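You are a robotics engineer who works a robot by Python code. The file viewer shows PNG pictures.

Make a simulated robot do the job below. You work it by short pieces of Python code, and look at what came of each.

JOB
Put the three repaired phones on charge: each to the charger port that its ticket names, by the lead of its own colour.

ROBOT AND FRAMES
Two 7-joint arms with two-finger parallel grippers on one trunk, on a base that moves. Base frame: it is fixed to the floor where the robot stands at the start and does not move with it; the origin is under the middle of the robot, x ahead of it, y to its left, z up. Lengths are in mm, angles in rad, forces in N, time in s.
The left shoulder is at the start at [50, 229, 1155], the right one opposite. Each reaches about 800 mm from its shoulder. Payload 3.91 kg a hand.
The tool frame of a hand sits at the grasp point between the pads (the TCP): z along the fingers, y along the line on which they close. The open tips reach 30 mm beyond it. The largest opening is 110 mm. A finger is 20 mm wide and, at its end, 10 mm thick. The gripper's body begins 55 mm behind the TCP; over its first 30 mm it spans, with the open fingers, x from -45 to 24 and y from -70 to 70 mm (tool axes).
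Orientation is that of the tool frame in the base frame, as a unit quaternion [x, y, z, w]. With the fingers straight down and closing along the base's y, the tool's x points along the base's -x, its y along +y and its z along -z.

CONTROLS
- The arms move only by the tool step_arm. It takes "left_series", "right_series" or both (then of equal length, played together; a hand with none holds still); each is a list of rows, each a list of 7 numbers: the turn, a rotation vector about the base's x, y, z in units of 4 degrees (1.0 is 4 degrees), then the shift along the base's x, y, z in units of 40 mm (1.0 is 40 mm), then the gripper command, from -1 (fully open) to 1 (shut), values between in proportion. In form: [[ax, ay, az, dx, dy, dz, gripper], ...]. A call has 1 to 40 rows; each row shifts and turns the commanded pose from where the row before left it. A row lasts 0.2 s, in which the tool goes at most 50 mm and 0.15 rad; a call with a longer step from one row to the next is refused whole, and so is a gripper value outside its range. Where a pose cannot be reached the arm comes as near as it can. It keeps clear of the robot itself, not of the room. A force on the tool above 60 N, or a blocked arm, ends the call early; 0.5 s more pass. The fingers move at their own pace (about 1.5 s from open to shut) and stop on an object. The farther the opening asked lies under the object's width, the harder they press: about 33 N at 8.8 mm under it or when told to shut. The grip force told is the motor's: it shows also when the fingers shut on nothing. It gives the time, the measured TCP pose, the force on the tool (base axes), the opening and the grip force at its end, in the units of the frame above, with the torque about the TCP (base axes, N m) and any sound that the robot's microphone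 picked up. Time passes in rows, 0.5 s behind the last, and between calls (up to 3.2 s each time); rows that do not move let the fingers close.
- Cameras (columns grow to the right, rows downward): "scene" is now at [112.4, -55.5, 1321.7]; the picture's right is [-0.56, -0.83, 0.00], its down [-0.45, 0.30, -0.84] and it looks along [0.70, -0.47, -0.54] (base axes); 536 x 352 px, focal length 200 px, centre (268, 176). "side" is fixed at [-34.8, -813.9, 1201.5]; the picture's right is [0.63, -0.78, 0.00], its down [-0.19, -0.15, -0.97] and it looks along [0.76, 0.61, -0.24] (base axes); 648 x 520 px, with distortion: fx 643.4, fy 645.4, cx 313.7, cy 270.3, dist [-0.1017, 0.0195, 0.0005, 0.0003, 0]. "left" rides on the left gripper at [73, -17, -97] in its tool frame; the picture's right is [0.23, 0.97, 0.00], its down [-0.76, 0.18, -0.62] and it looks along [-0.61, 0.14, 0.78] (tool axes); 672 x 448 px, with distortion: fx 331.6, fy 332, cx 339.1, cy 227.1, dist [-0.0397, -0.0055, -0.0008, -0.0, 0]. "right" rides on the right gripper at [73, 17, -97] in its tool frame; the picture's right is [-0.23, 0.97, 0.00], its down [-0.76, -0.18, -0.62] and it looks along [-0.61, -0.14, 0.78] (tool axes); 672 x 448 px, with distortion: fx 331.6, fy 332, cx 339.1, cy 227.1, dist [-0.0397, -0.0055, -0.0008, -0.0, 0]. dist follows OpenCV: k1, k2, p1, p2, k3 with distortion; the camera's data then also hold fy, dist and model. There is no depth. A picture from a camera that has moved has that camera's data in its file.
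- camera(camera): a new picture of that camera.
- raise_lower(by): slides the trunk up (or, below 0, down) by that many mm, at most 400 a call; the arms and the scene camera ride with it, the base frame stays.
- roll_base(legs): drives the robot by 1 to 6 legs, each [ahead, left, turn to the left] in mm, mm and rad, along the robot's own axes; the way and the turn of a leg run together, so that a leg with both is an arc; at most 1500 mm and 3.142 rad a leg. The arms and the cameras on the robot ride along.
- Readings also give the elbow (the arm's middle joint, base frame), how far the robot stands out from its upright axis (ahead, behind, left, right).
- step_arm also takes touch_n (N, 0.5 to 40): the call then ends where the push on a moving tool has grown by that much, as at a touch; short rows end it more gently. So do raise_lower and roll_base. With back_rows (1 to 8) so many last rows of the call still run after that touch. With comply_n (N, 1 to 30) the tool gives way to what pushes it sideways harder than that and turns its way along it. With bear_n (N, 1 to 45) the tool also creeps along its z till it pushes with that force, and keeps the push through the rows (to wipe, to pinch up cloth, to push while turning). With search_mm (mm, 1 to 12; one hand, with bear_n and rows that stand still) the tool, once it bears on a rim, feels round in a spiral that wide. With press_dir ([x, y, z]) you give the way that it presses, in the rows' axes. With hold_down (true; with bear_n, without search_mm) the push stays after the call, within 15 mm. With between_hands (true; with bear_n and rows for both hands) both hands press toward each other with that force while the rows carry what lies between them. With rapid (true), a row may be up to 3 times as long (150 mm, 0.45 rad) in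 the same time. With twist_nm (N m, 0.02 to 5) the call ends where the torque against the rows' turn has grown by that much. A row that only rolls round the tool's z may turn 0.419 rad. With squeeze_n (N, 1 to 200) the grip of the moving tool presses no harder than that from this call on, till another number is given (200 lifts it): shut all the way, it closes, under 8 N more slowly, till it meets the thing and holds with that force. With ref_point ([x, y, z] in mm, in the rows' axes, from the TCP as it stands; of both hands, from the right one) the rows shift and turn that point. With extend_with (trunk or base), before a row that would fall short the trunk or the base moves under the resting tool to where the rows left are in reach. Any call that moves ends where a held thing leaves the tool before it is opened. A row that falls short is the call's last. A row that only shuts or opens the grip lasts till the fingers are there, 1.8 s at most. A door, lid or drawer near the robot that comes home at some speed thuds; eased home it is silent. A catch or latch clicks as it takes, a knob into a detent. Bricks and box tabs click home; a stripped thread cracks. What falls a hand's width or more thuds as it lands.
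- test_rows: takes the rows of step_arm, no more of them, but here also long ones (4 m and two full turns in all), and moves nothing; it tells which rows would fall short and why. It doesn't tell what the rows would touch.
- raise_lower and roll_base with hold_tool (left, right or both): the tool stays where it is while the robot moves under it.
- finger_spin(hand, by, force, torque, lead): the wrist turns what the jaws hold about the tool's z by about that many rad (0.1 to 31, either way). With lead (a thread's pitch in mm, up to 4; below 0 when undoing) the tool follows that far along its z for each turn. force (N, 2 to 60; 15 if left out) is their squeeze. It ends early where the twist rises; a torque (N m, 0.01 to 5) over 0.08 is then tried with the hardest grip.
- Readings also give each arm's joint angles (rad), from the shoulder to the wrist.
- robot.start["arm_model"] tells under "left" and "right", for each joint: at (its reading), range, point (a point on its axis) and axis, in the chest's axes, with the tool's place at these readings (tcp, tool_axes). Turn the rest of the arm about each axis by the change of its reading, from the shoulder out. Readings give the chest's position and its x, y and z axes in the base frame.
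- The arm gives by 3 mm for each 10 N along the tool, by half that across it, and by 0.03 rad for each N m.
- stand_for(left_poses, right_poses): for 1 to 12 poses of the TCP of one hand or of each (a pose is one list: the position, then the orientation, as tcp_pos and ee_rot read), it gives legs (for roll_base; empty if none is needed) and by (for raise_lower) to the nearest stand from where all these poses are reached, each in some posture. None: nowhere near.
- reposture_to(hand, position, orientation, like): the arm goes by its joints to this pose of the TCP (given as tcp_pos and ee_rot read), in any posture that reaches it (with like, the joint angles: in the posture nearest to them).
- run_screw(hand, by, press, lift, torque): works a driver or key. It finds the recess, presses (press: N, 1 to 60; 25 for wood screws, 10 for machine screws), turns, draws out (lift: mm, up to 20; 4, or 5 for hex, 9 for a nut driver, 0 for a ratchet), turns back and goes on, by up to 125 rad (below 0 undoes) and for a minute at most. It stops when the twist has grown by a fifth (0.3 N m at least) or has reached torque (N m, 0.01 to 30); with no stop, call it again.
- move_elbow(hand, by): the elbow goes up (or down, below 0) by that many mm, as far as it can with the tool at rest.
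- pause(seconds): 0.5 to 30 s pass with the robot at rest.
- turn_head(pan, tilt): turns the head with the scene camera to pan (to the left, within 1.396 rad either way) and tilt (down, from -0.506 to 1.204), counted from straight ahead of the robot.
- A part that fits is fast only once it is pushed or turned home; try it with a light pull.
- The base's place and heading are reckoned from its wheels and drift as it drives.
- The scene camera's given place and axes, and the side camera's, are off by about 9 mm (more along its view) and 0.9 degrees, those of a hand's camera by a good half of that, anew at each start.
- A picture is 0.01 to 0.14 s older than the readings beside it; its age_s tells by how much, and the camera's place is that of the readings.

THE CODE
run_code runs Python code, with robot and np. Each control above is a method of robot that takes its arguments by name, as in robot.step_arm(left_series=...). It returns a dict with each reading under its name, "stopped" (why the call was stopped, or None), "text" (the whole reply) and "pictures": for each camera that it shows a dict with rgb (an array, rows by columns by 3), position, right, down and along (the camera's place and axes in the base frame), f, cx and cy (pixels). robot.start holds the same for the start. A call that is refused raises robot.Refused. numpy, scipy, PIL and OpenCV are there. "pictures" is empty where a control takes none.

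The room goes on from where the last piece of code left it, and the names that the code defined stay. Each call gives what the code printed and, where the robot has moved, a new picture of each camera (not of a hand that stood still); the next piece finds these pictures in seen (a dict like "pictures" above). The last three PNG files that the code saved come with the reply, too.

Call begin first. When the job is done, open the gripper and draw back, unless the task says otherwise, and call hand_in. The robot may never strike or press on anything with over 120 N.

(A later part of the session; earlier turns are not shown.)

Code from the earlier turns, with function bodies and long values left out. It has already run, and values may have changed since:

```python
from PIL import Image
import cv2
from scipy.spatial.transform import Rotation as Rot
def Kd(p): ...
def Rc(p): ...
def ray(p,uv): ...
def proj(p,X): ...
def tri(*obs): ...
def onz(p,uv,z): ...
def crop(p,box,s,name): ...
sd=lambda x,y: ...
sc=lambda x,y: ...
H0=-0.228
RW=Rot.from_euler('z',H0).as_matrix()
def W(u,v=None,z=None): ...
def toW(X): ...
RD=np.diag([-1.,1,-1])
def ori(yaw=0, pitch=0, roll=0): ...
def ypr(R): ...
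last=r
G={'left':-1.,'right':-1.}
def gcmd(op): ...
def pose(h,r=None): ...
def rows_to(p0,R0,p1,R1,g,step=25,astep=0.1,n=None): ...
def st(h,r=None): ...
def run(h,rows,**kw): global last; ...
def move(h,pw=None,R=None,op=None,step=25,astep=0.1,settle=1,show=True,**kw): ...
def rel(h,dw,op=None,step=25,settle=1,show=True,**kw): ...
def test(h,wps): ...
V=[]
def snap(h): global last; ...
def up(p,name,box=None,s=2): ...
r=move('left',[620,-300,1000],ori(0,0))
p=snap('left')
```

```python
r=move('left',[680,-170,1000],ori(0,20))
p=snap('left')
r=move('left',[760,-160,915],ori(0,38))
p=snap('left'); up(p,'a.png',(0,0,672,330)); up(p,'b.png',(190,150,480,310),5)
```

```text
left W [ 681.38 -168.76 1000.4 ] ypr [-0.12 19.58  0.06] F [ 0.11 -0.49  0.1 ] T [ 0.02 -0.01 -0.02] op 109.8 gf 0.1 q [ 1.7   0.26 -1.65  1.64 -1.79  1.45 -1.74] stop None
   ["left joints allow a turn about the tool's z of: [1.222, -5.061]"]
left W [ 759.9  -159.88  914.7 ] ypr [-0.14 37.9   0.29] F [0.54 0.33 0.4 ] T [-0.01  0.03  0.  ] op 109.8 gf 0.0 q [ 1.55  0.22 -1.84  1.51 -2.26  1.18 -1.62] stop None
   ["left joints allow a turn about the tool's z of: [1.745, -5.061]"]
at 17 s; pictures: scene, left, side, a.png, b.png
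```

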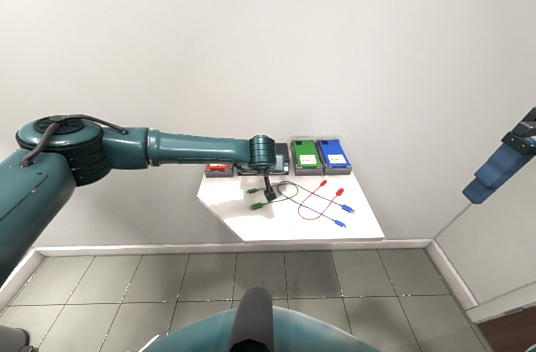

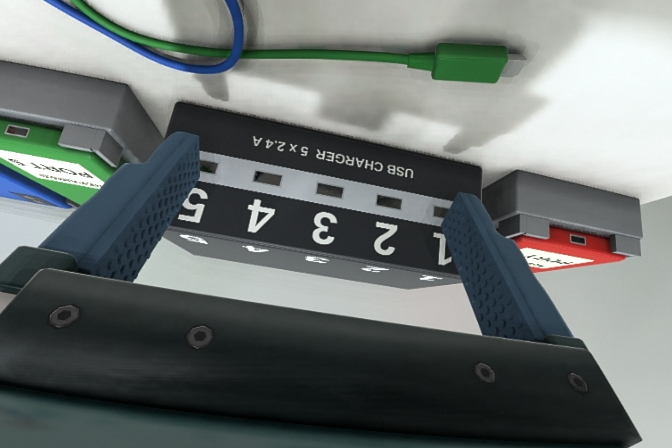

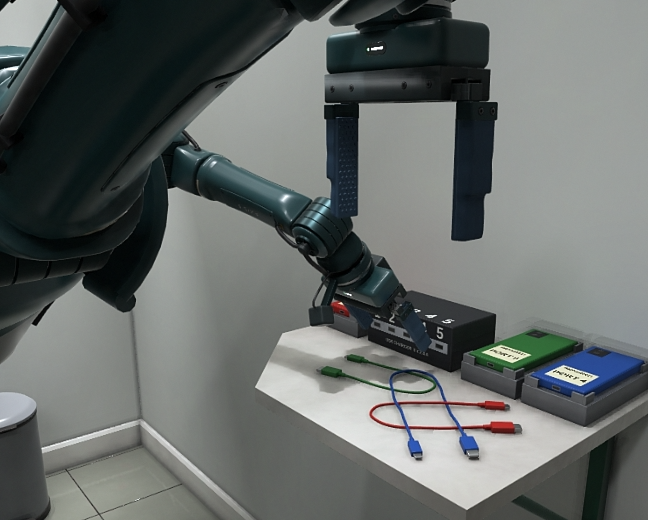

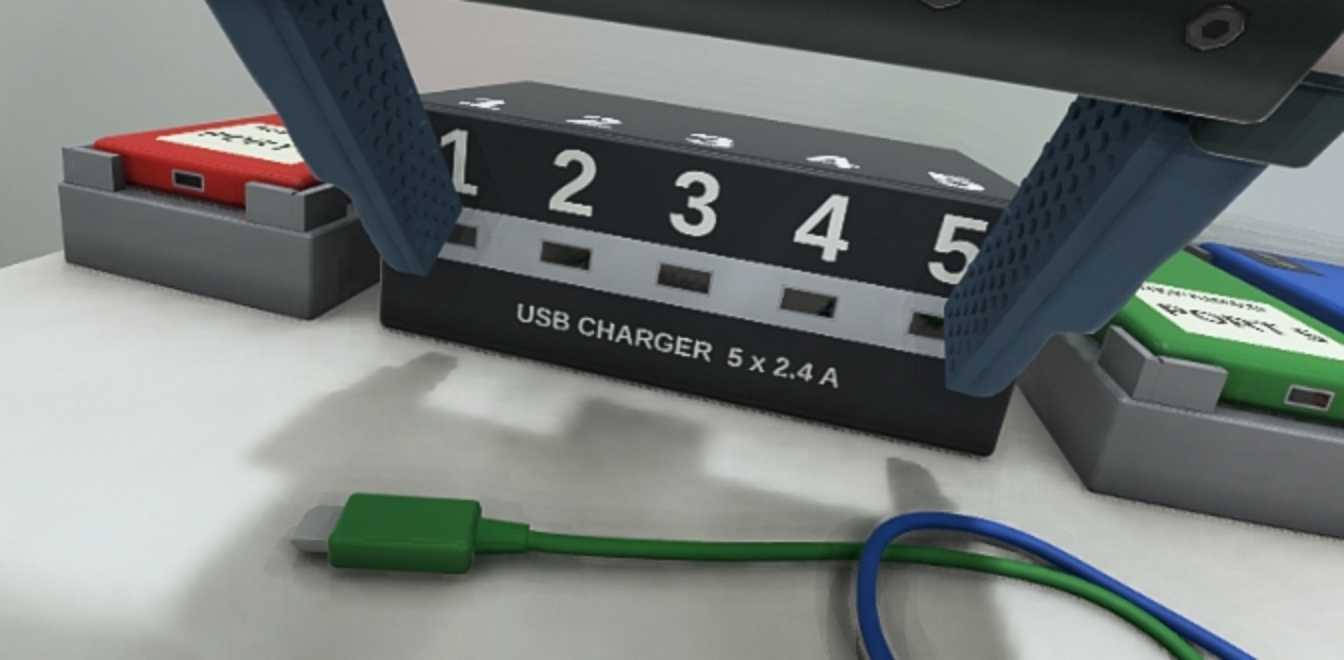

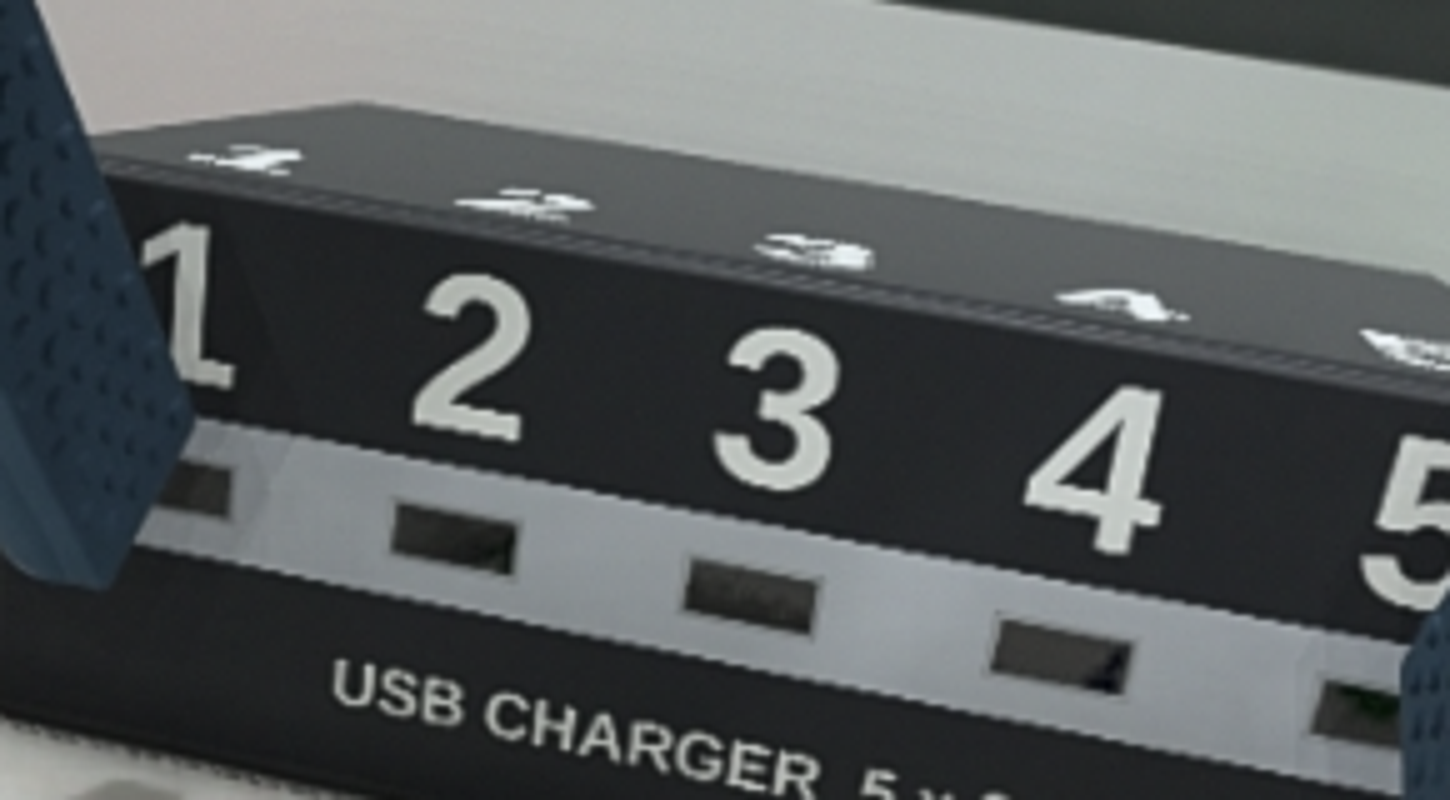

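```python
for pw,R in [([745,-90,930],ori(0,25)),([750,-60,950],ori(-25,10)),([770,-100,960],ori(0,0)),([760,-190,960],ori(25,5)),([740,-170,990],ori(55,0))]:
    r=move('left',pw,R); p=snap('left')
def sheet(ps,name,cols=2):
    ims=[p['rgb'][:330][::-1,::-1] for p in ps]
    while len(ims)%cols: ims.append(np.zeros_like(ims[0]))
    Image.fromarray(np.vstack([np.hstack(ims[i:i+cols]) for i in range(0,len(ims),cols)])).save(name)
sheet(V[-5:],'a.png')
```

```text
left W [744.43 -90.99 929.9 ] ypr [-0.14 25.29 -0.45] F [ 1.06  0.76 -1.2 ] T [-0.05 -0.02 -0.01] op 109.8 gf 0.1 q [ 1.61  0.43 -1.79  1.59 -1.97  1.2  -1.86] stop None
   ["left joints allow a turn about the tool's z of: [1.222, -5.411]"]
left W [750.37 -58.61 950.2 ] ypr [-24.91   9.91   0.13] F [ 0.41 -0.01  0.5 ] T [-0.02  0.01 -0.01] op 109.8 gf 0.1 q [ 1.62  0.45 -1.72  1.38 -1.59  1.31 -2.64] stop None
   ["left joints allow a turn about the tool's z of: [0.349, -5.585]"]
left W [ 771.12 -100.71  959.8 ] ypr [-0.02 -0.    0.  ] F [ 0.28 -0.76 -0.2 ] T [ 0.04  0.01 -0.03] op 109.8 gf 0.1 q [ 1.62  0.18 -1.7   0.98 -1.46  1.5  -2.35] stop None
   ["left joints allow a turn about the tool's z of: [0.524, -5.411]"]
left W [ 760.4  -190.35  962.2 ] ypr [25.12  4.96  0.05] F [-0.37 -0.6  -0.1 ] T [-0.02  0.01  0.01] op 109.8 gf 0.1 q [ 1.63 -0.05 -1.72  0.87 -1.51  1.47 -1.78] stop None
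   ["left joints allow a turn about the tool's z of: [1.222, -4.712]"]
left W [ 740.27 -169.05  987.2 ] ypr [54.9   0.32 -0.12] F [-0.08 -0.53 -0.5 ] T [-0.01 -0.01 -0.01] op 109.8 gf 0.1 q [ 1.67  0.06 -1.68  1.01 -1.43  1.53 -1.24] stop None
   ["left joints allow a turn about the tool's z of: [1.745, -4.363]"]
at 24 s; pictures: scene, left, side, a.png
```

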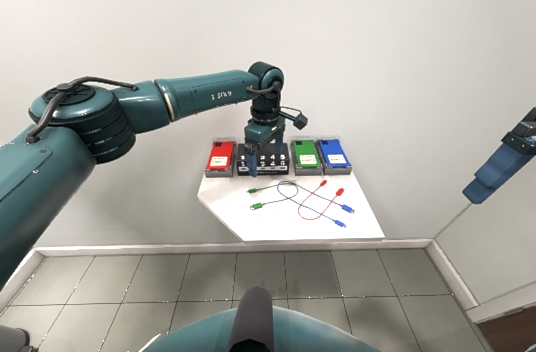

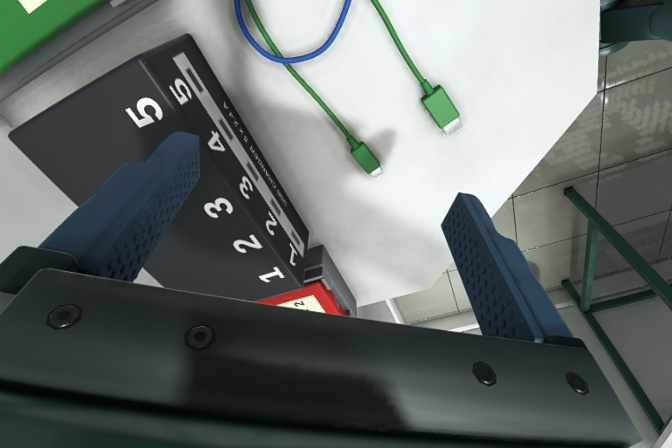

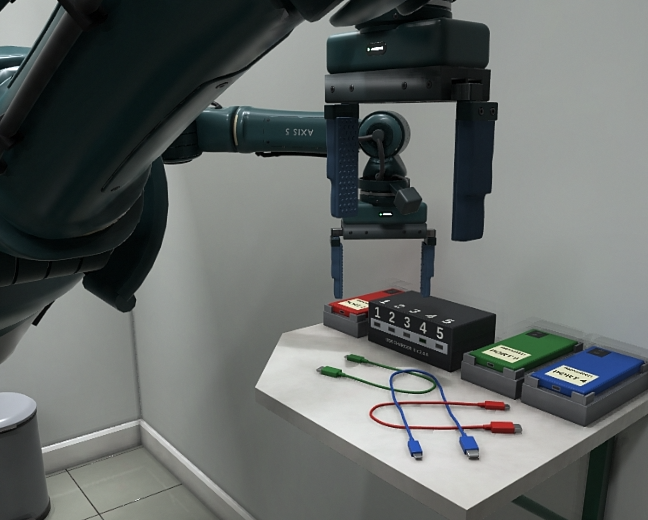

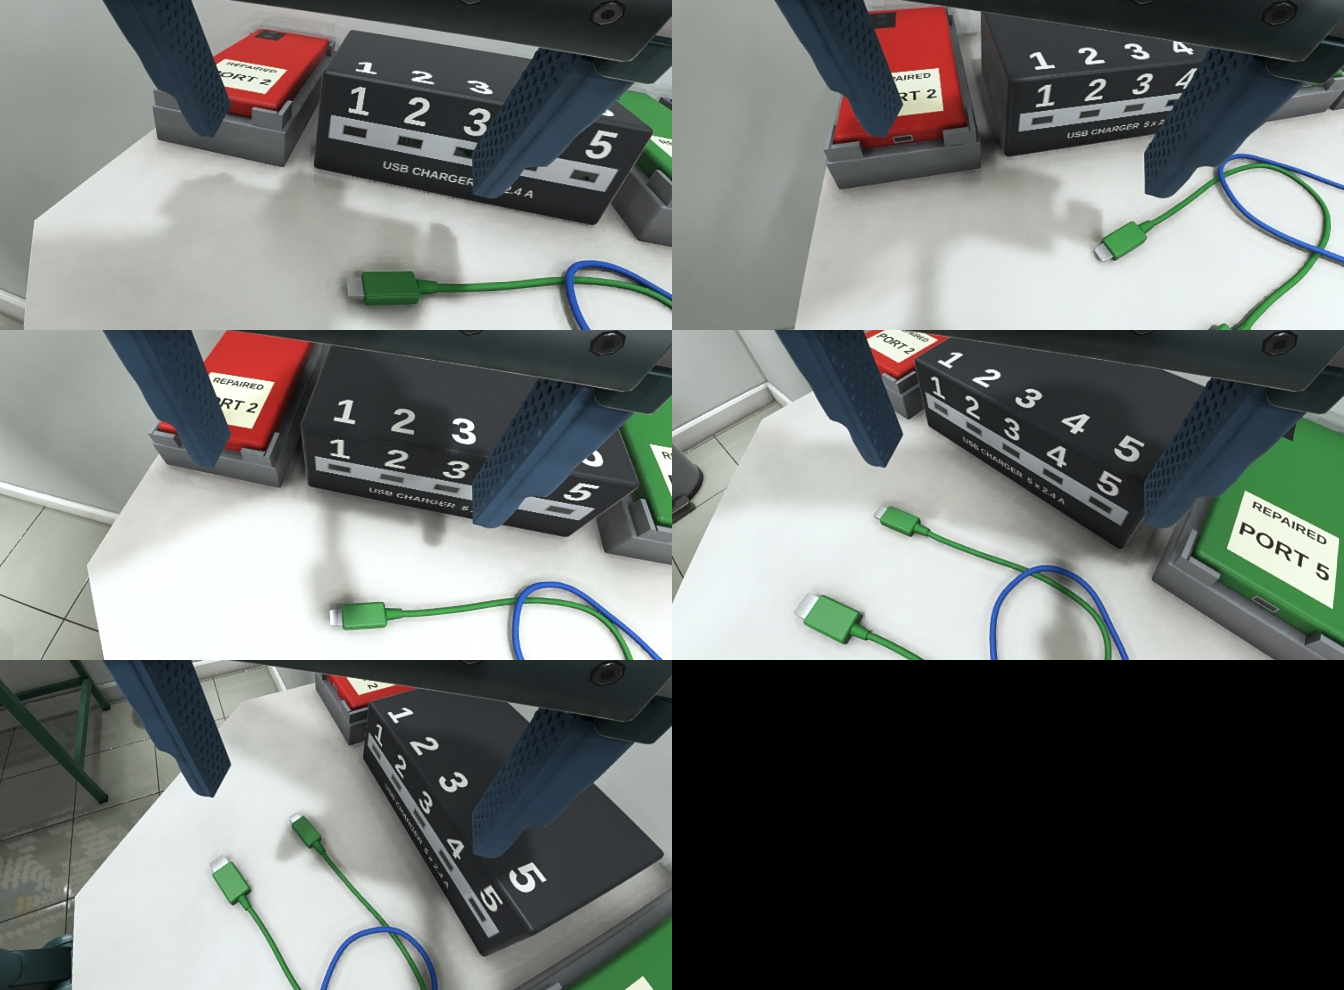

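```python
r=move('left',[600,80,1080],ori(0,0)); p=snap('left')
for pw,R in [([620,-400,1060],ori(0,0)),([740,-400,980],ori(0,0)),([750,-360,920],ori(0,30)),([740,-260,930],ori(0,30)),([750,-290,960],ori(25,5)),([760,-200,960],ori(0,5)),([740,-270,980],ori(-40,0))]:
    r=move('right',pw,R); p=snap('right')
sheet(V[-7:],'a.png')
```

```text
left W [ 598.71   78.66 1078.6 ] ypr [-0.03 -0.11 -0.01] F [-0.2  -0.46 -0.3 ] T [-0.04 -0.02  0.  ] op 109.8 gf 0.1 q [ 1.88  0.99 -1.58  1.93 -1.32  1.75 -2.19] stop None
   ["left joints allow a turn about the tool's z of: [0.698, -5.236]"]
right W [ 618.45 -400.58 1059.4 ] ypr [ 0.09 -0.01  0.11] F [-0.02  0.1   0.3 ] T [-0.01 -0.01 -0.04] op 110.1 gf 0.0 q [-0.71  2.4   0.75  1.88 -1.02  1.28 -2.34] stop None
   ["right joints allow a turn about the tool's z of: [5.411, -0.698]"]
right W [ 736.55 -400.79  985.8 ] ypr [ 0.21 -0.01  0.11] F [ 0.58 -0.28 -0.5 ] T [ 0.02 -0.01  0.  ] op 110.1 gf 0.1 q [-1.16  2.56  0.94  1.37 -1.14  1.28 -2.53] stop None
   ['right hand out of reach, approached as far as the arm can: row 6 (row 6: joint 1, 2 at its end (1 is at the shoulder); short by 7.0 mm and 0.0 rad)', "right joints allow a turn about the tool's z of: [5.411, -0.349]"]
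right W [ 747.63 -364.03  923.3 ] ypr [-0.53 27.97 -0.05] F [-0.38  0.32  0.1 ] T [-0.04 -0.01  0.01] op 110.1 gf 0.0 q [-1.16  2.57  0.77  1.73 -1.83  0.77 -1.84] stop None
   ['right hand out of reach, approached as far as the arm can: row 6 (row 6: joint 1, 2 at its end (1 is at the shoulder); short by 8.0 mm and 0.035 rad)', "right joints allow a turn about the tool's z of: [4.887, -1.047]"]
right W [ 745.34 -361.69  924.4 ] ypr [-0.53 27.86 -0.06] F [ 0.02 -0.1  -0.4 ] T [0.01 0.03 0.04] op 110.1 gf 0.0 q [-1.16  2.56  0.79  1.73 -1.83  0.79 -1.84] stop None
   ['right hand out of reach, approached as far as the arm can: row 1 (row 1: joint 1, 2 at its end (1 is at the shoulder); short by 19.0 mm and 0.0 rad)', "right joints allow a turn about the tool's z of: [4.712, -1.047]"]
right W [ 745.64 -359.88  928.9 ] ypr [ 0.67 26.76 -0.  ] F [ 0.31 -0.03 -0.6 ] T [0.03 0.02 0.02] op 110.1 gf 0.1 q [-1.15  2.57  0.79  1.72 -1.78  0.79 -1.9 ] stop None
   ['right hand out of reach, approached as far as the arm can: row 1 (row 1: joint 1, 2 at its end (1 is at the shoulder); short by 11.0 mm and 0.07 rad)', "right joints allow a turn about the tool's z of: [4.887, -1.047]"]
right W [ 746.48 -359.07  928.7 ] ypr [ 0.58 26.77 -0.1 ] F [ 0.31 -0.03  0.9 ] T [0.03 0.01 0.03] op 110.1 gf 0.0 q [-1.15  2.57  0.8   1.72 -1.78  0.79 -1.89] stop None
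   ['right hand out of reach, approached as far as the arm can: row 1 (row 1: joint 1, 2 at its end (1 is at the shoulder); short by 22.0 mm and 0.052 rad)', "right joints allow a turn about the tool's z of: [4.887, -1.047]"]
right W [ 744.22 -357.74  930.  ] ypr [-0.27 26.26  0.52] F [0.25 0.26 0.3 ] T [ 0.04  0.01 -0.03] op 110.1 gf 0.1 q [-1.15  2.57  0.8   1.72 -1.76  0.79 -1.9 ] stop None
   ['right hand out of reach, approached as far as the arm can: row 1 (row 1: joint 1, 2 at its end (1 is at the shoulder); short by 10.0 mm and 0.07 rad)', "right joints allow a turn about the tool's z of: [4.887, -1.047]"]
at 35 s; pictures: scene, right, left, side, a.png
```

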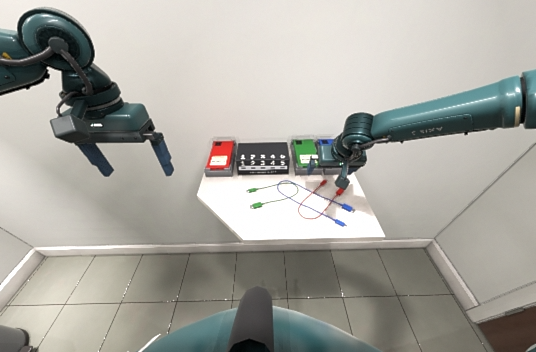

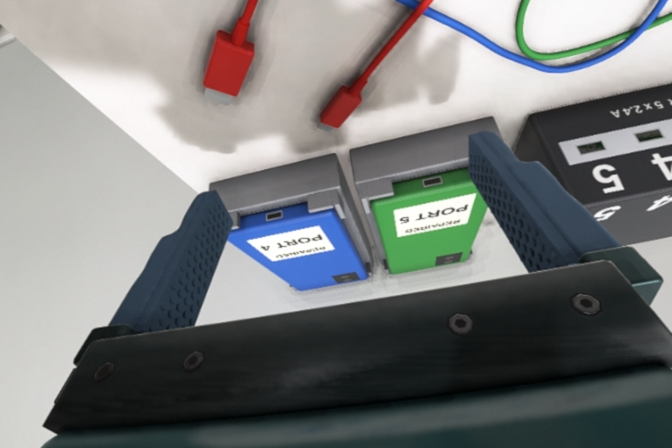

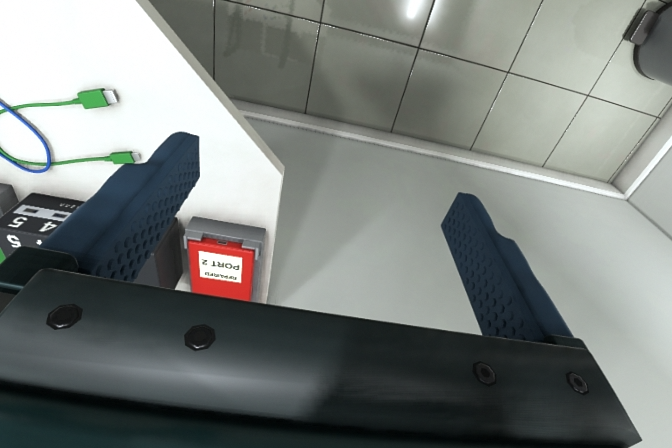

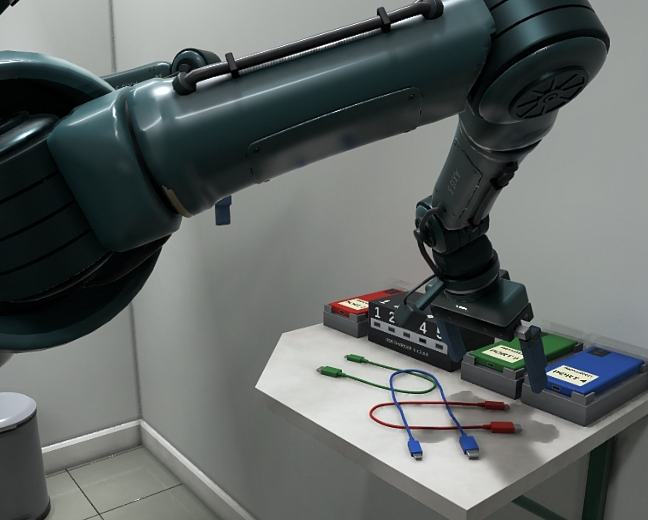

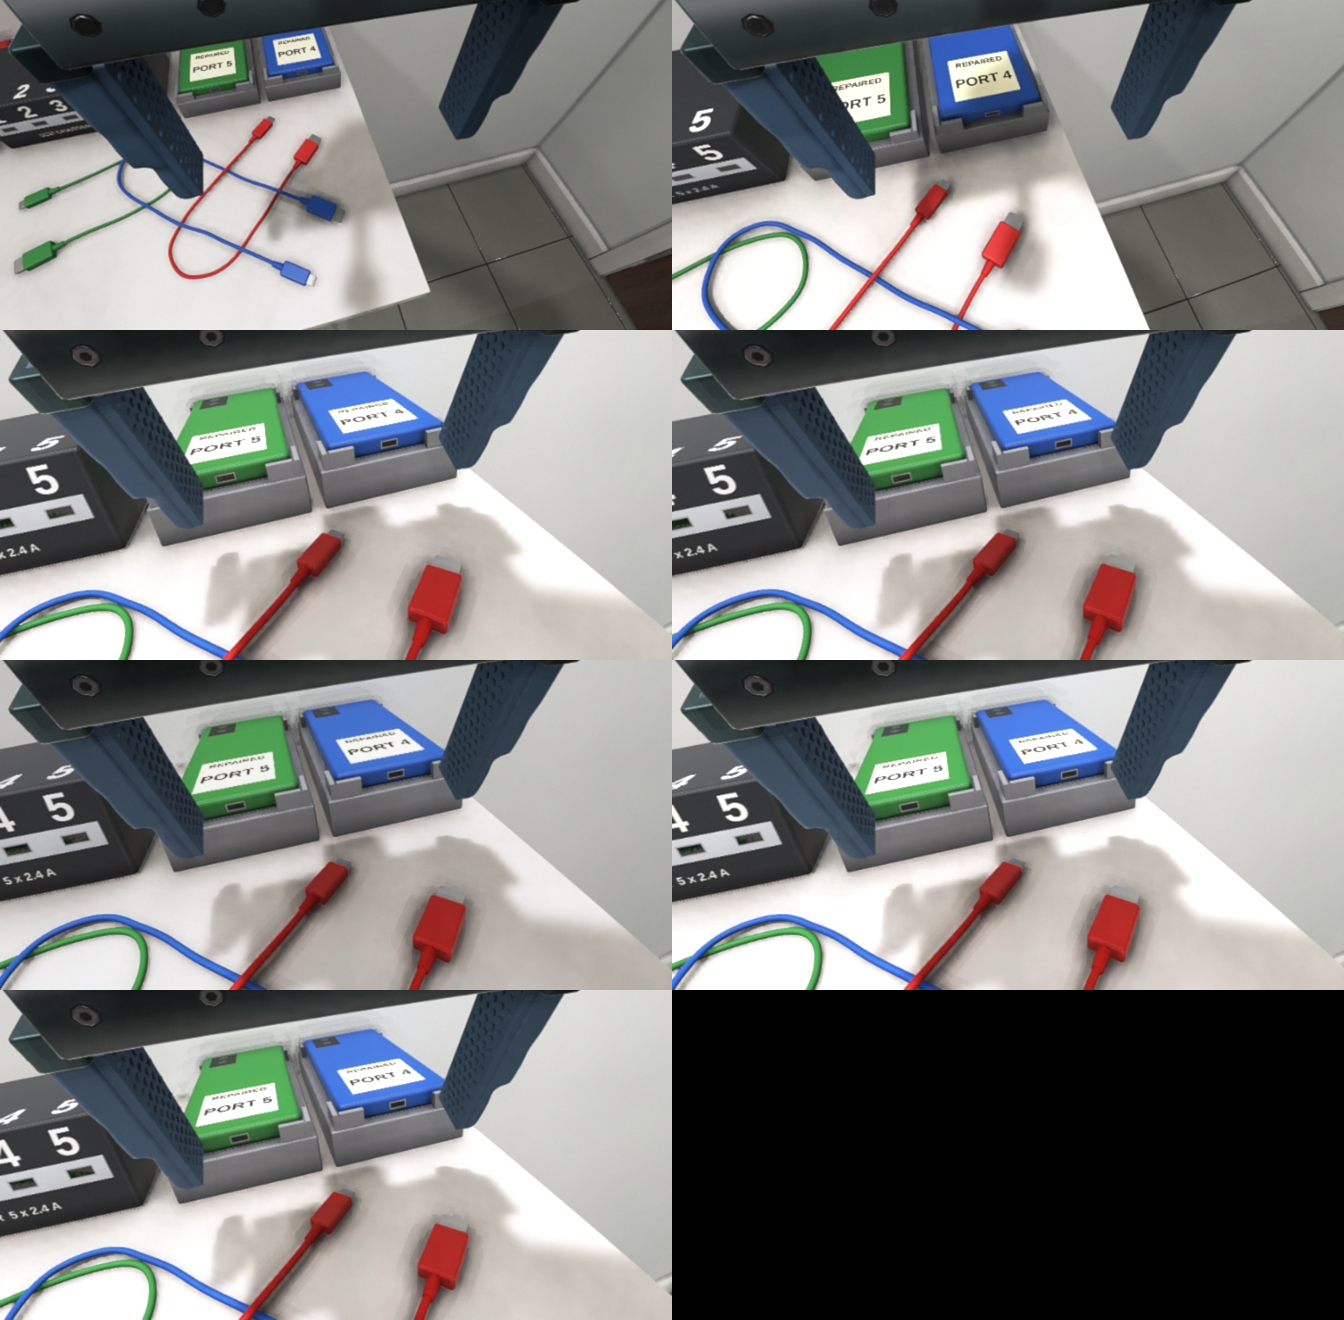

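```python
from scipy.optimize import least_squares
AM=robot.start['arm_model']
def fk(h,q,r=None,allp=False):
    r=r or last; m=AM[h]; T=np.eye(4); pts=[]
    for i in range(7):
        a=np.array(m['axis'][i]);a/=np.linalg.norm(a);p=np.array(m['point'][i])
        pts.append(T[:3,:3]@p+T[:3,3])
        R=Rot.from_rotvec(a*(q[i]-m['at'][i])).as_matrix()
        A=np.eye(4);A[:3,:3]=R;A[:3,3]=p-R@p;T=T@A
    C=np.array(r['chest axes']).T;c=np.array(r['chest position'])
    P=C@(T[:3,:3]@np.array(m['tcp'])+T[:3,3])+c; R=C@T[:3,:3]@np.array(m['tool_axes']).T
    if allp: return P,R,np.array(pts)@C.T+c
    return P,R
def ik(h,P,R,q0,w=0.02):
    lo,hi=np.array(AM[h]['range']).T
    def f(q):
        p,r=fk(h,q); return np.r_[(p-P)/10,Rot.from_matrix(r@R.T).as_rotvec()*30,w*(q-q0)]
    s=least_squares(f,np.clip(q0,lo+.01,hi-.01),bounds=(lo,hi)); return s.x,np.linalg.norm(s.fun[:6])
for h in ['left','right']:
    p,R=fk(h,last[h+'_joint angles']); print(toW(p),ypr(R)); st(h)
rng=np.random.default_rng(0)
lo,hi=np.array(AM['right']['range']).T
for i in range(20):
    q,e=ik('right',W(620,-400,1080),ori(0,0),rng.uniform(lo,hi))
    if e<.1: print(q,toW(fk('right',q,allp=True)[2][3]))
```

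```text
[ 599.37   78.52 1078.53] [-0.12 -0.2   0.08]
left W [ 598.74   78.57 1078.4 ] ypr [-0.03 -0.11 -0.01] F [ 0.35  0.7  -0.5 ] T [ 0.02 -0.03  0.01] op 109.8 gf 0.1 q [ 1.88  0.99 -1.58  1.93 -1.32  1.75 -2.19] stop None
   ['right hand out of reach, approached as far as the arm can: row 1 (row 1: joint 1, 2 at its end (1 is at the shoulder); short by 10.0 mm and 0.07 rad)', "right joints allow a turn about the tool's z of: [4.887, -1.047]"]
[ 745.33 -358.41  930.03] [-0.1  26.38  0.44]
right W [ 744.22 -357.74  930.  ] ypr [-0.27 26.26  0.52] F [0.25 0.26 0.3 ] T [ 0.04  0.01 -0.03] op 110.1 gf 0.1 q [-1.15  2.57  0.8   1.72 -1.76  0.79 -1.9 ] stop None
   ['right hand out of reach, approached as far as the arm can: row 1 (row 1: joint 1, 2 at its end (1 is at the shoulder); short by 10.0 mm and 0.07 rad)', "right joints allow a turn about the tool's z of: [4.887, -1.047]"]
[-0.89  2.29  1.08  1.85 -1.15  1.5  -2.26] [ 414.8  -619.42 1283.49]
[ 1.53  0.86 -1.13  1.85 -1.48  1.97 -2.14] [ 454.61 -622.02 1152.58]
[-0.53  2.57  0.53  1.85 -0.8   1.17 -2.49] [ 387.22 -559.   1374.72]
[ 1.47  0.84 -1.06  1.85  1.63 -2.01  1.01] [ 457.76 -618.6  1142.13]
[-0.53  2.57  0.53  1.85  2.34 -1.17  0.65] [ 387.18 -559.   1374.74]
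[ 1.47  0.84 -1.06  1.85  1.63 -2.01  1.01] [ 457.76 -618.6  1142.13]
[ 1.47  0.84 -1.06  1.85  1.63 -2.01  1.01] [ 457.76 -618.6  1142.13]
[ 1.47  0.84 -1.06  1.85  1.63 -2.01  1.01] [ 457.76 -618.6  1142.13]
at 35 s; pictures: none, as the robot has not moved
```

```python
r=move('right',[620,-420,1130],ori(0,0))
q,e=ik('right',W(600,-420,1150),ori(0,0),np.array([1.9,.9,-1.5,1.9,-1.3,1.75,-2.2]),w=0.05);print(q,e)
try:
    last=robot.reposture_to(hand='right',position=list(W(600,-420,1150)),orientation=list(Rot.from_matrix(ori(0,0)).as_quat()),like=list(map(float,q)))
    st('right')
except robot.Refused as e: print(e)
```

```text
right W [ 619.05 -420.87 1129.5 ] ypr [0.21 0.2  0.25] F [0.44 0.31 0.6 ] T [-0.02 -0.    0.01] op 110.1 gf 0.1 q [-0.69  2.31  0.94  1.78 -1.02  1.54 -2.38] stop None
   ["right joints allow a turn about the tool's z of: [5.585, -0.698]"]
[ 1.98  0.94 -1.48  1.81 -1.22  1.91 -2.19] 2.3099595404210663e-05
right W [ 600.24 -419.89 1151.  ] ypr [0.09 0.21 0.14] F [ 0.38 -0.32  0.3 ] T [-0.01 -0.01  0.01] op 110.1 gf 0.1 q [ 2.05  0.95 -1.58  1.82 -1.2   1.86 -2.21] stop None
at 43 s; pictures: scene, right, side
```

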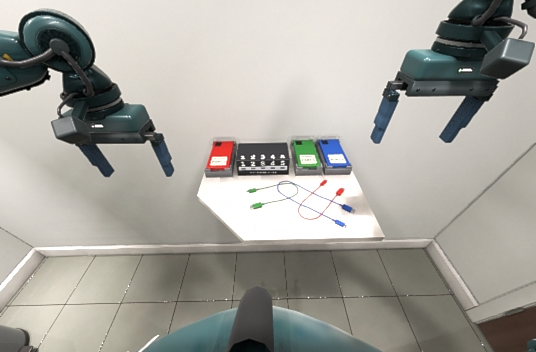

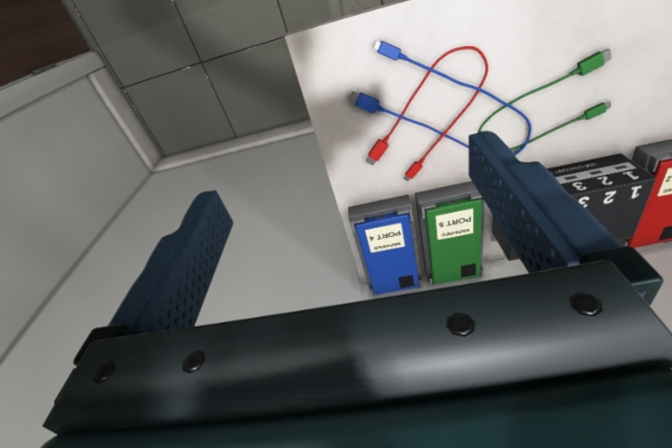

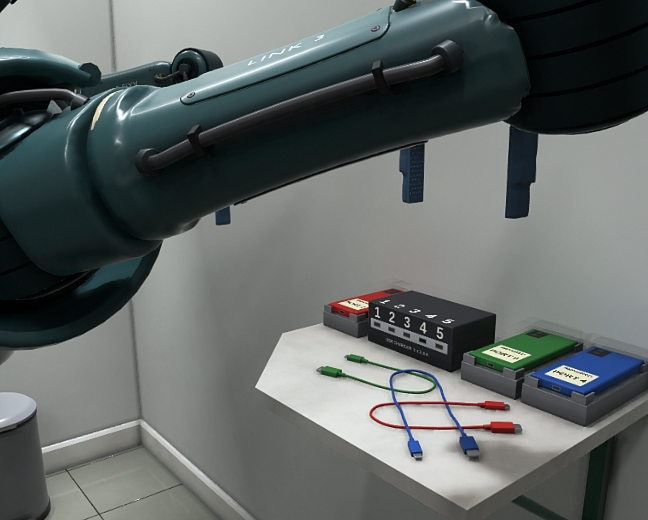

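```python
p=snap('right')
def ok(r): return r['stopped'] is None and 'out of reach' not in r['text']
for pw,R in [([680,-310,1000],ori(0,10)),([745,-280,925],ori(0,30)),([750,-190,930],ori(0,25)),([750,-290,970],ori(28,5)),([760,-220,965],ori(0,0)),([750,-270,985],ori(-45,0))]:
    r=move('right',pw,R,settle=2); p=snap('right')
    if not ok(r): break
sheet(V[-6:],'a.png'); print(len(V))
```

```text
right W [ 681.1  -309.56  999.4 ] ypr [-0.18  9.59 -0.04] F [-0.26  0.25 -0.5 ] T [-0.01 -0.02 -0.01] op 110.1 gf 0.1 q [ 1.76  0.64 -1.72  1.75 -1.58  1.44 -2.03] stop None
   ["right joints allow a turn about the tool's z of: [4.887, -0.873]"]
right W [ 744.18 -280.14  925.  ] ypr [ 0.31 30.15 -0.37] F [-0.41  0.01 -0.1 ] T [ 0.01  0.04 -0.03] op 110.1 gf 0.0 q [ 1.61  0.54 -1.83  1.7  -2.1   1.16 -1.81] stop None
   ["right joints allow a turn about the tool's z of: [5.411, -1.396]"]
right W [ 748.15 -191.96  928.4 ] ypr [-0.24 24.93  0.59] F [-0.32  0.95 -0.5 ] T [ 0.   -0.01  0.  ] op 110.1 gf 0.1 q [ 1.59  0.26 -1.78  1.46 -1.95  1.22 -1.83] stop None
   ["right joints allow a turn about the tool's z of: [5.411, -1.222]"]
right W [ 751.7  -288.66  970.5 ] ypr [28.    5.22  0.12] F [-0.27 -0.17  0.3 ] T [-0.01 -0.01  0.03] op 110.1 gf 0.0 q [ 1.65  0.44 -1.69  1.31 -1.51  1.42 -2.77] stop None
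   ["right joints allow a turn about the tool's z of: [5.76, -0.175]"]
right W [ 761.18 -220.25  963.5 ] ypr [-0.15 -0.19 -0.37] F [ 0.87 -0.21 -0.2 ] T [ 0.03 -0.01  0.01] op 110.1 gf 0.1 q [ 1.63  0.17 -1.7   1.01 -1.46  1.51 -2.3 ] stop None
   ["right joints allow a turn about the tool's z of: [5.411, -0.698]"]
right W [ 747.64 -268.97  985.7 ] ypr [-45.09   0.17  -0.3 ] F [-0.76 -0.69  0.  ] T [ 0.05 -0.02 -0.01] op 110.1 gf 0.1 q [ 1.68  0.34 -1.7   1.2  -1.44  1.53 -1.51] stop None
   ["right joints allow a turn about the tool's z of: [4.538, -1.396]"]
27
at 54 s; pictures: scene, right, side, a.png
```

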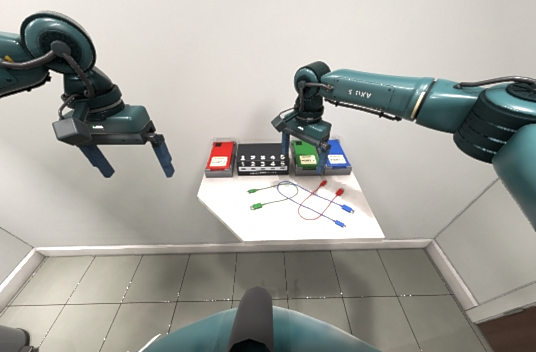

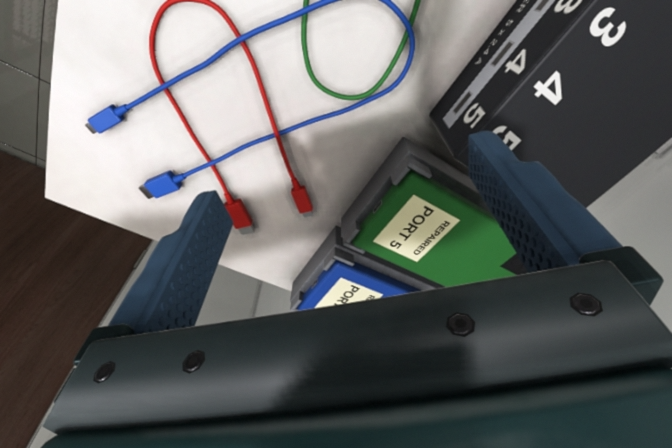

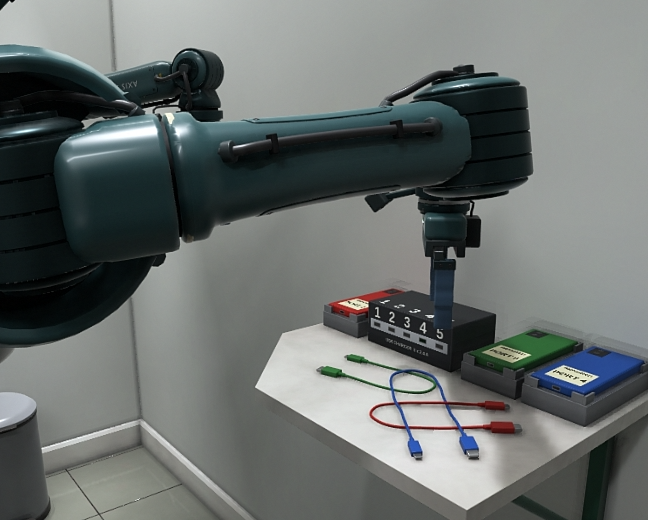

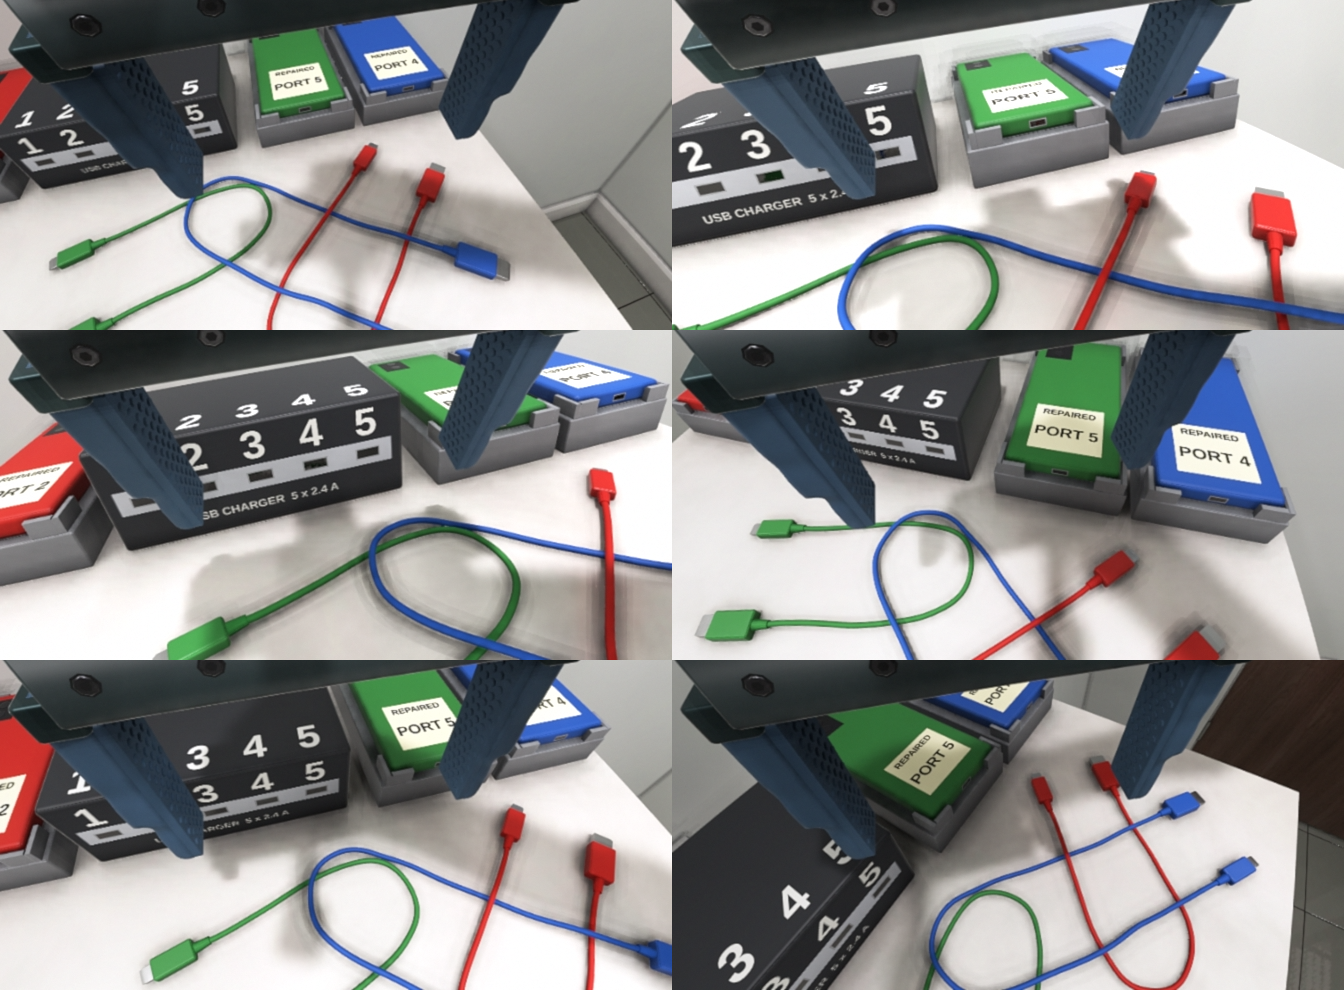

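```python
class Cam:
    def __init__(s,p):
        s.p=p; s.K,s.d=Kd(p); s.R0=RW.T@Rc(p); s.C0=toW(p['position']); s.R=s.R0.copy(); s.C=s.C0.copy(); s.name=p['name']
        s.rgb=p['rgb']; s.g=cv2.cvtColor(p['rgb'],cv2.COLOR_RGB2GRAY).astype(np.float32)
    def proj(s,X,R=None,C=None):
        R=s.R if R is None else R; C=s.C if C is None else C
        X=np.asarray(X,float); Xc=(X-C)@R
        z=np.maximum(Xc[...,2],1e-3); x=Xc[...,0]/z;y=Xc[...,1]/z;r2=np.minimum(x*x+y*y,3.0);k1,k2,p1,p2,k3=s.d
        f=1+k1*r2+k2*r2*r2
        xd=x*f+2*p1*x*y+p2*(r2+2*x*x); yd=y*f+p1*(r2+2*y*y)+2*p2*x*y
        return np.stack([s.K[0,0]*xd+s.K[0,2],s.K[1,1]*yd+s.K[1,2]],-1)
    def ray(s,uv):
        n=cv2.undistortPointsIter(np.array([[uv]],float),s.K,s.d,None,None,(3,50,1e-9))[0,0]
        v=s.R@np.array([n[0],n[1],1.]); return s.C,v/np.linalg.norm(v)
    def on(s,uv,ax,val):
        o,v=s.ray(uv); return o+v*(val-o[ax])/v[ax]
    def ortho(s,O,ex,ey,w,h,res,img=None,interp=cv2.INTER_CUBIC):
        # O centre; ex right, ey down
        xs=(np.arange(int(round(w*res)))-(int(round(w*res))-1)/2)/res; ys=(np.arange(int(round(h*res)))-(int(round(h*res))-1)/2)/res
        P=np.array(O,float)+xs[None,:,None]*np.array(ex,float)+ys[:,None,None]*np.array(ey,float)
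        m=s.proj(P).astype(np.float32)
        return cv2.remap(s.rgb if img is None else img,m[...,0],m[...,1],interp)
def triW(*obs):
    A=np.zeros((3,3));b=np.zeros(3);rs=[]
    for c,uv in obs:
        o,v=c.ray(uv);M=np.eye(3)-np.outer(v,v);A+=M;b+=M@o;rs.append((o,M))
    X=np.linalg.solve(A,b)
    return X,np.array([np.linalg.norm(M@(X-o)) for o,M in rs])
CS=[Cam(p) for p in V]
u2=lambda X,Y:(672-X/2-.5,330-Y/2-.5)
u1=lambda X,Y:(672-(X%672)-1,330-(Y%330)-1)
print('port2',triW((CS[2],u2(863,251)),(CS[6],u2(565,256)),(CS[7],u1(409,142))))
print('port5',triW((CS[3],u2(541,189)),(CS[1],(629/2,467/2)),(CS[7],u1(584,176))))
print('top2',triW((CS[2],u2(885,162)),(CS[1],(833/2,580/2)),(CS[7],u1(423,77))))
print('redport',triW((CS[2],u2(571,201)),(CS[6],u2(187,181)),(CS[8],u1(902,139))))
print('greenport',triW((CS[3],u2(754,227)),(CS[6],u2(1308,397)),(CS[4],u2(783,68))))
print('blueport',triW((CS[14],u1(992,115)),(CS[15],u1(390,443)),(CS[23],u1(619,396))))
print('red tk',triW((CS[2],u2(523,158)),(CS[9],u1(219,379)),(CS[3],u2(88,79))))
print('green tk',triW((CS[3],u2(698,183)),(CS[10],u1(1227,546))))
```

```text
port2 (array([ 805.41, -128.56,  886.34]), array([1.43, 0.67, 0.77]))
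port5 (array([ 807.39, -225.45,  886.12]), array([0.94, 0.54, 1.41]))
top2 (array([ 821.72, -128.91,  920.97]), array([0.4 , 0.72, 0.45]))
redport (array([803.14, -11.46, 886.92]), array([1.56, 0.49, 1.2 ]))
greenport (array([ 809.2 , -315.19,  886.06]), array([1.03, 1.44, 1.23]))
blueport (array([ 805.74, -406.42,  885.59]), array([1.28, 0.69, 1.09]))
red tk (array([816.72,  -3.11, 908.47]), array([13.61, 21.01,  8.85]))
green tk (array([ 823.53, -288.48,  891.36]), array([0.92, 0.92]))
at 54 s; pictures: none, as the robot has not moved
```

```python
# gripper mask from image variance across views (open fingers)
MASK={}
for h in ['left','right']:
    st_=np.stack([c.g for c in CS if c.name==h]); 
    rg=np.stack([c.rgb.astype(float) for c in CS if c.name==h])
    m=np.zeros((448,672),np.uint8)
    if h=='left':
        polys=[[(0,262),(40,245),(122,163),(150,155),(174,129),(202,130),(202,184),(150,262),(140,280),(478,328),(438,226),(456,189),(476,191),(500,226),(520,238),(574,335),(672,335),(672,448),(0,448)]]
    else:
        polys=[[(0,330),(100,322),(160,238),(180,226),(198,190),(220,187),(236,223),(198,322),(520,268),(466,176),(467,131),(494,128),(522,158),(545,160),(622,242),(672,245),(672,448),(0,448)]]
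    cv2.fillPoly(m,[np.array(p,np.int32) for p in polys],1); MASK[h]=cv2.dilate(m,np.ones((5,5),np.uint8))
ims=[c.ortho([806,-210,885],[0,-1,0],[0,0,-1],500,80,2.6) for c in [CS[i] for i in (1,2,3,6,7,15,22,23)]]
Image.fromarray(np.vstack(ims)).save('a.png')
ims=[c.ortho([860,-210,892],[0,-1,0],[-1,0,0],500,130,2.6) for c in [CS[i] for i in (2,3,24,14)]]
Image.fromarray(np.vstack(ims)).save('b.png')
```

```text
at 54 s; pictures: a.png, b.png
```

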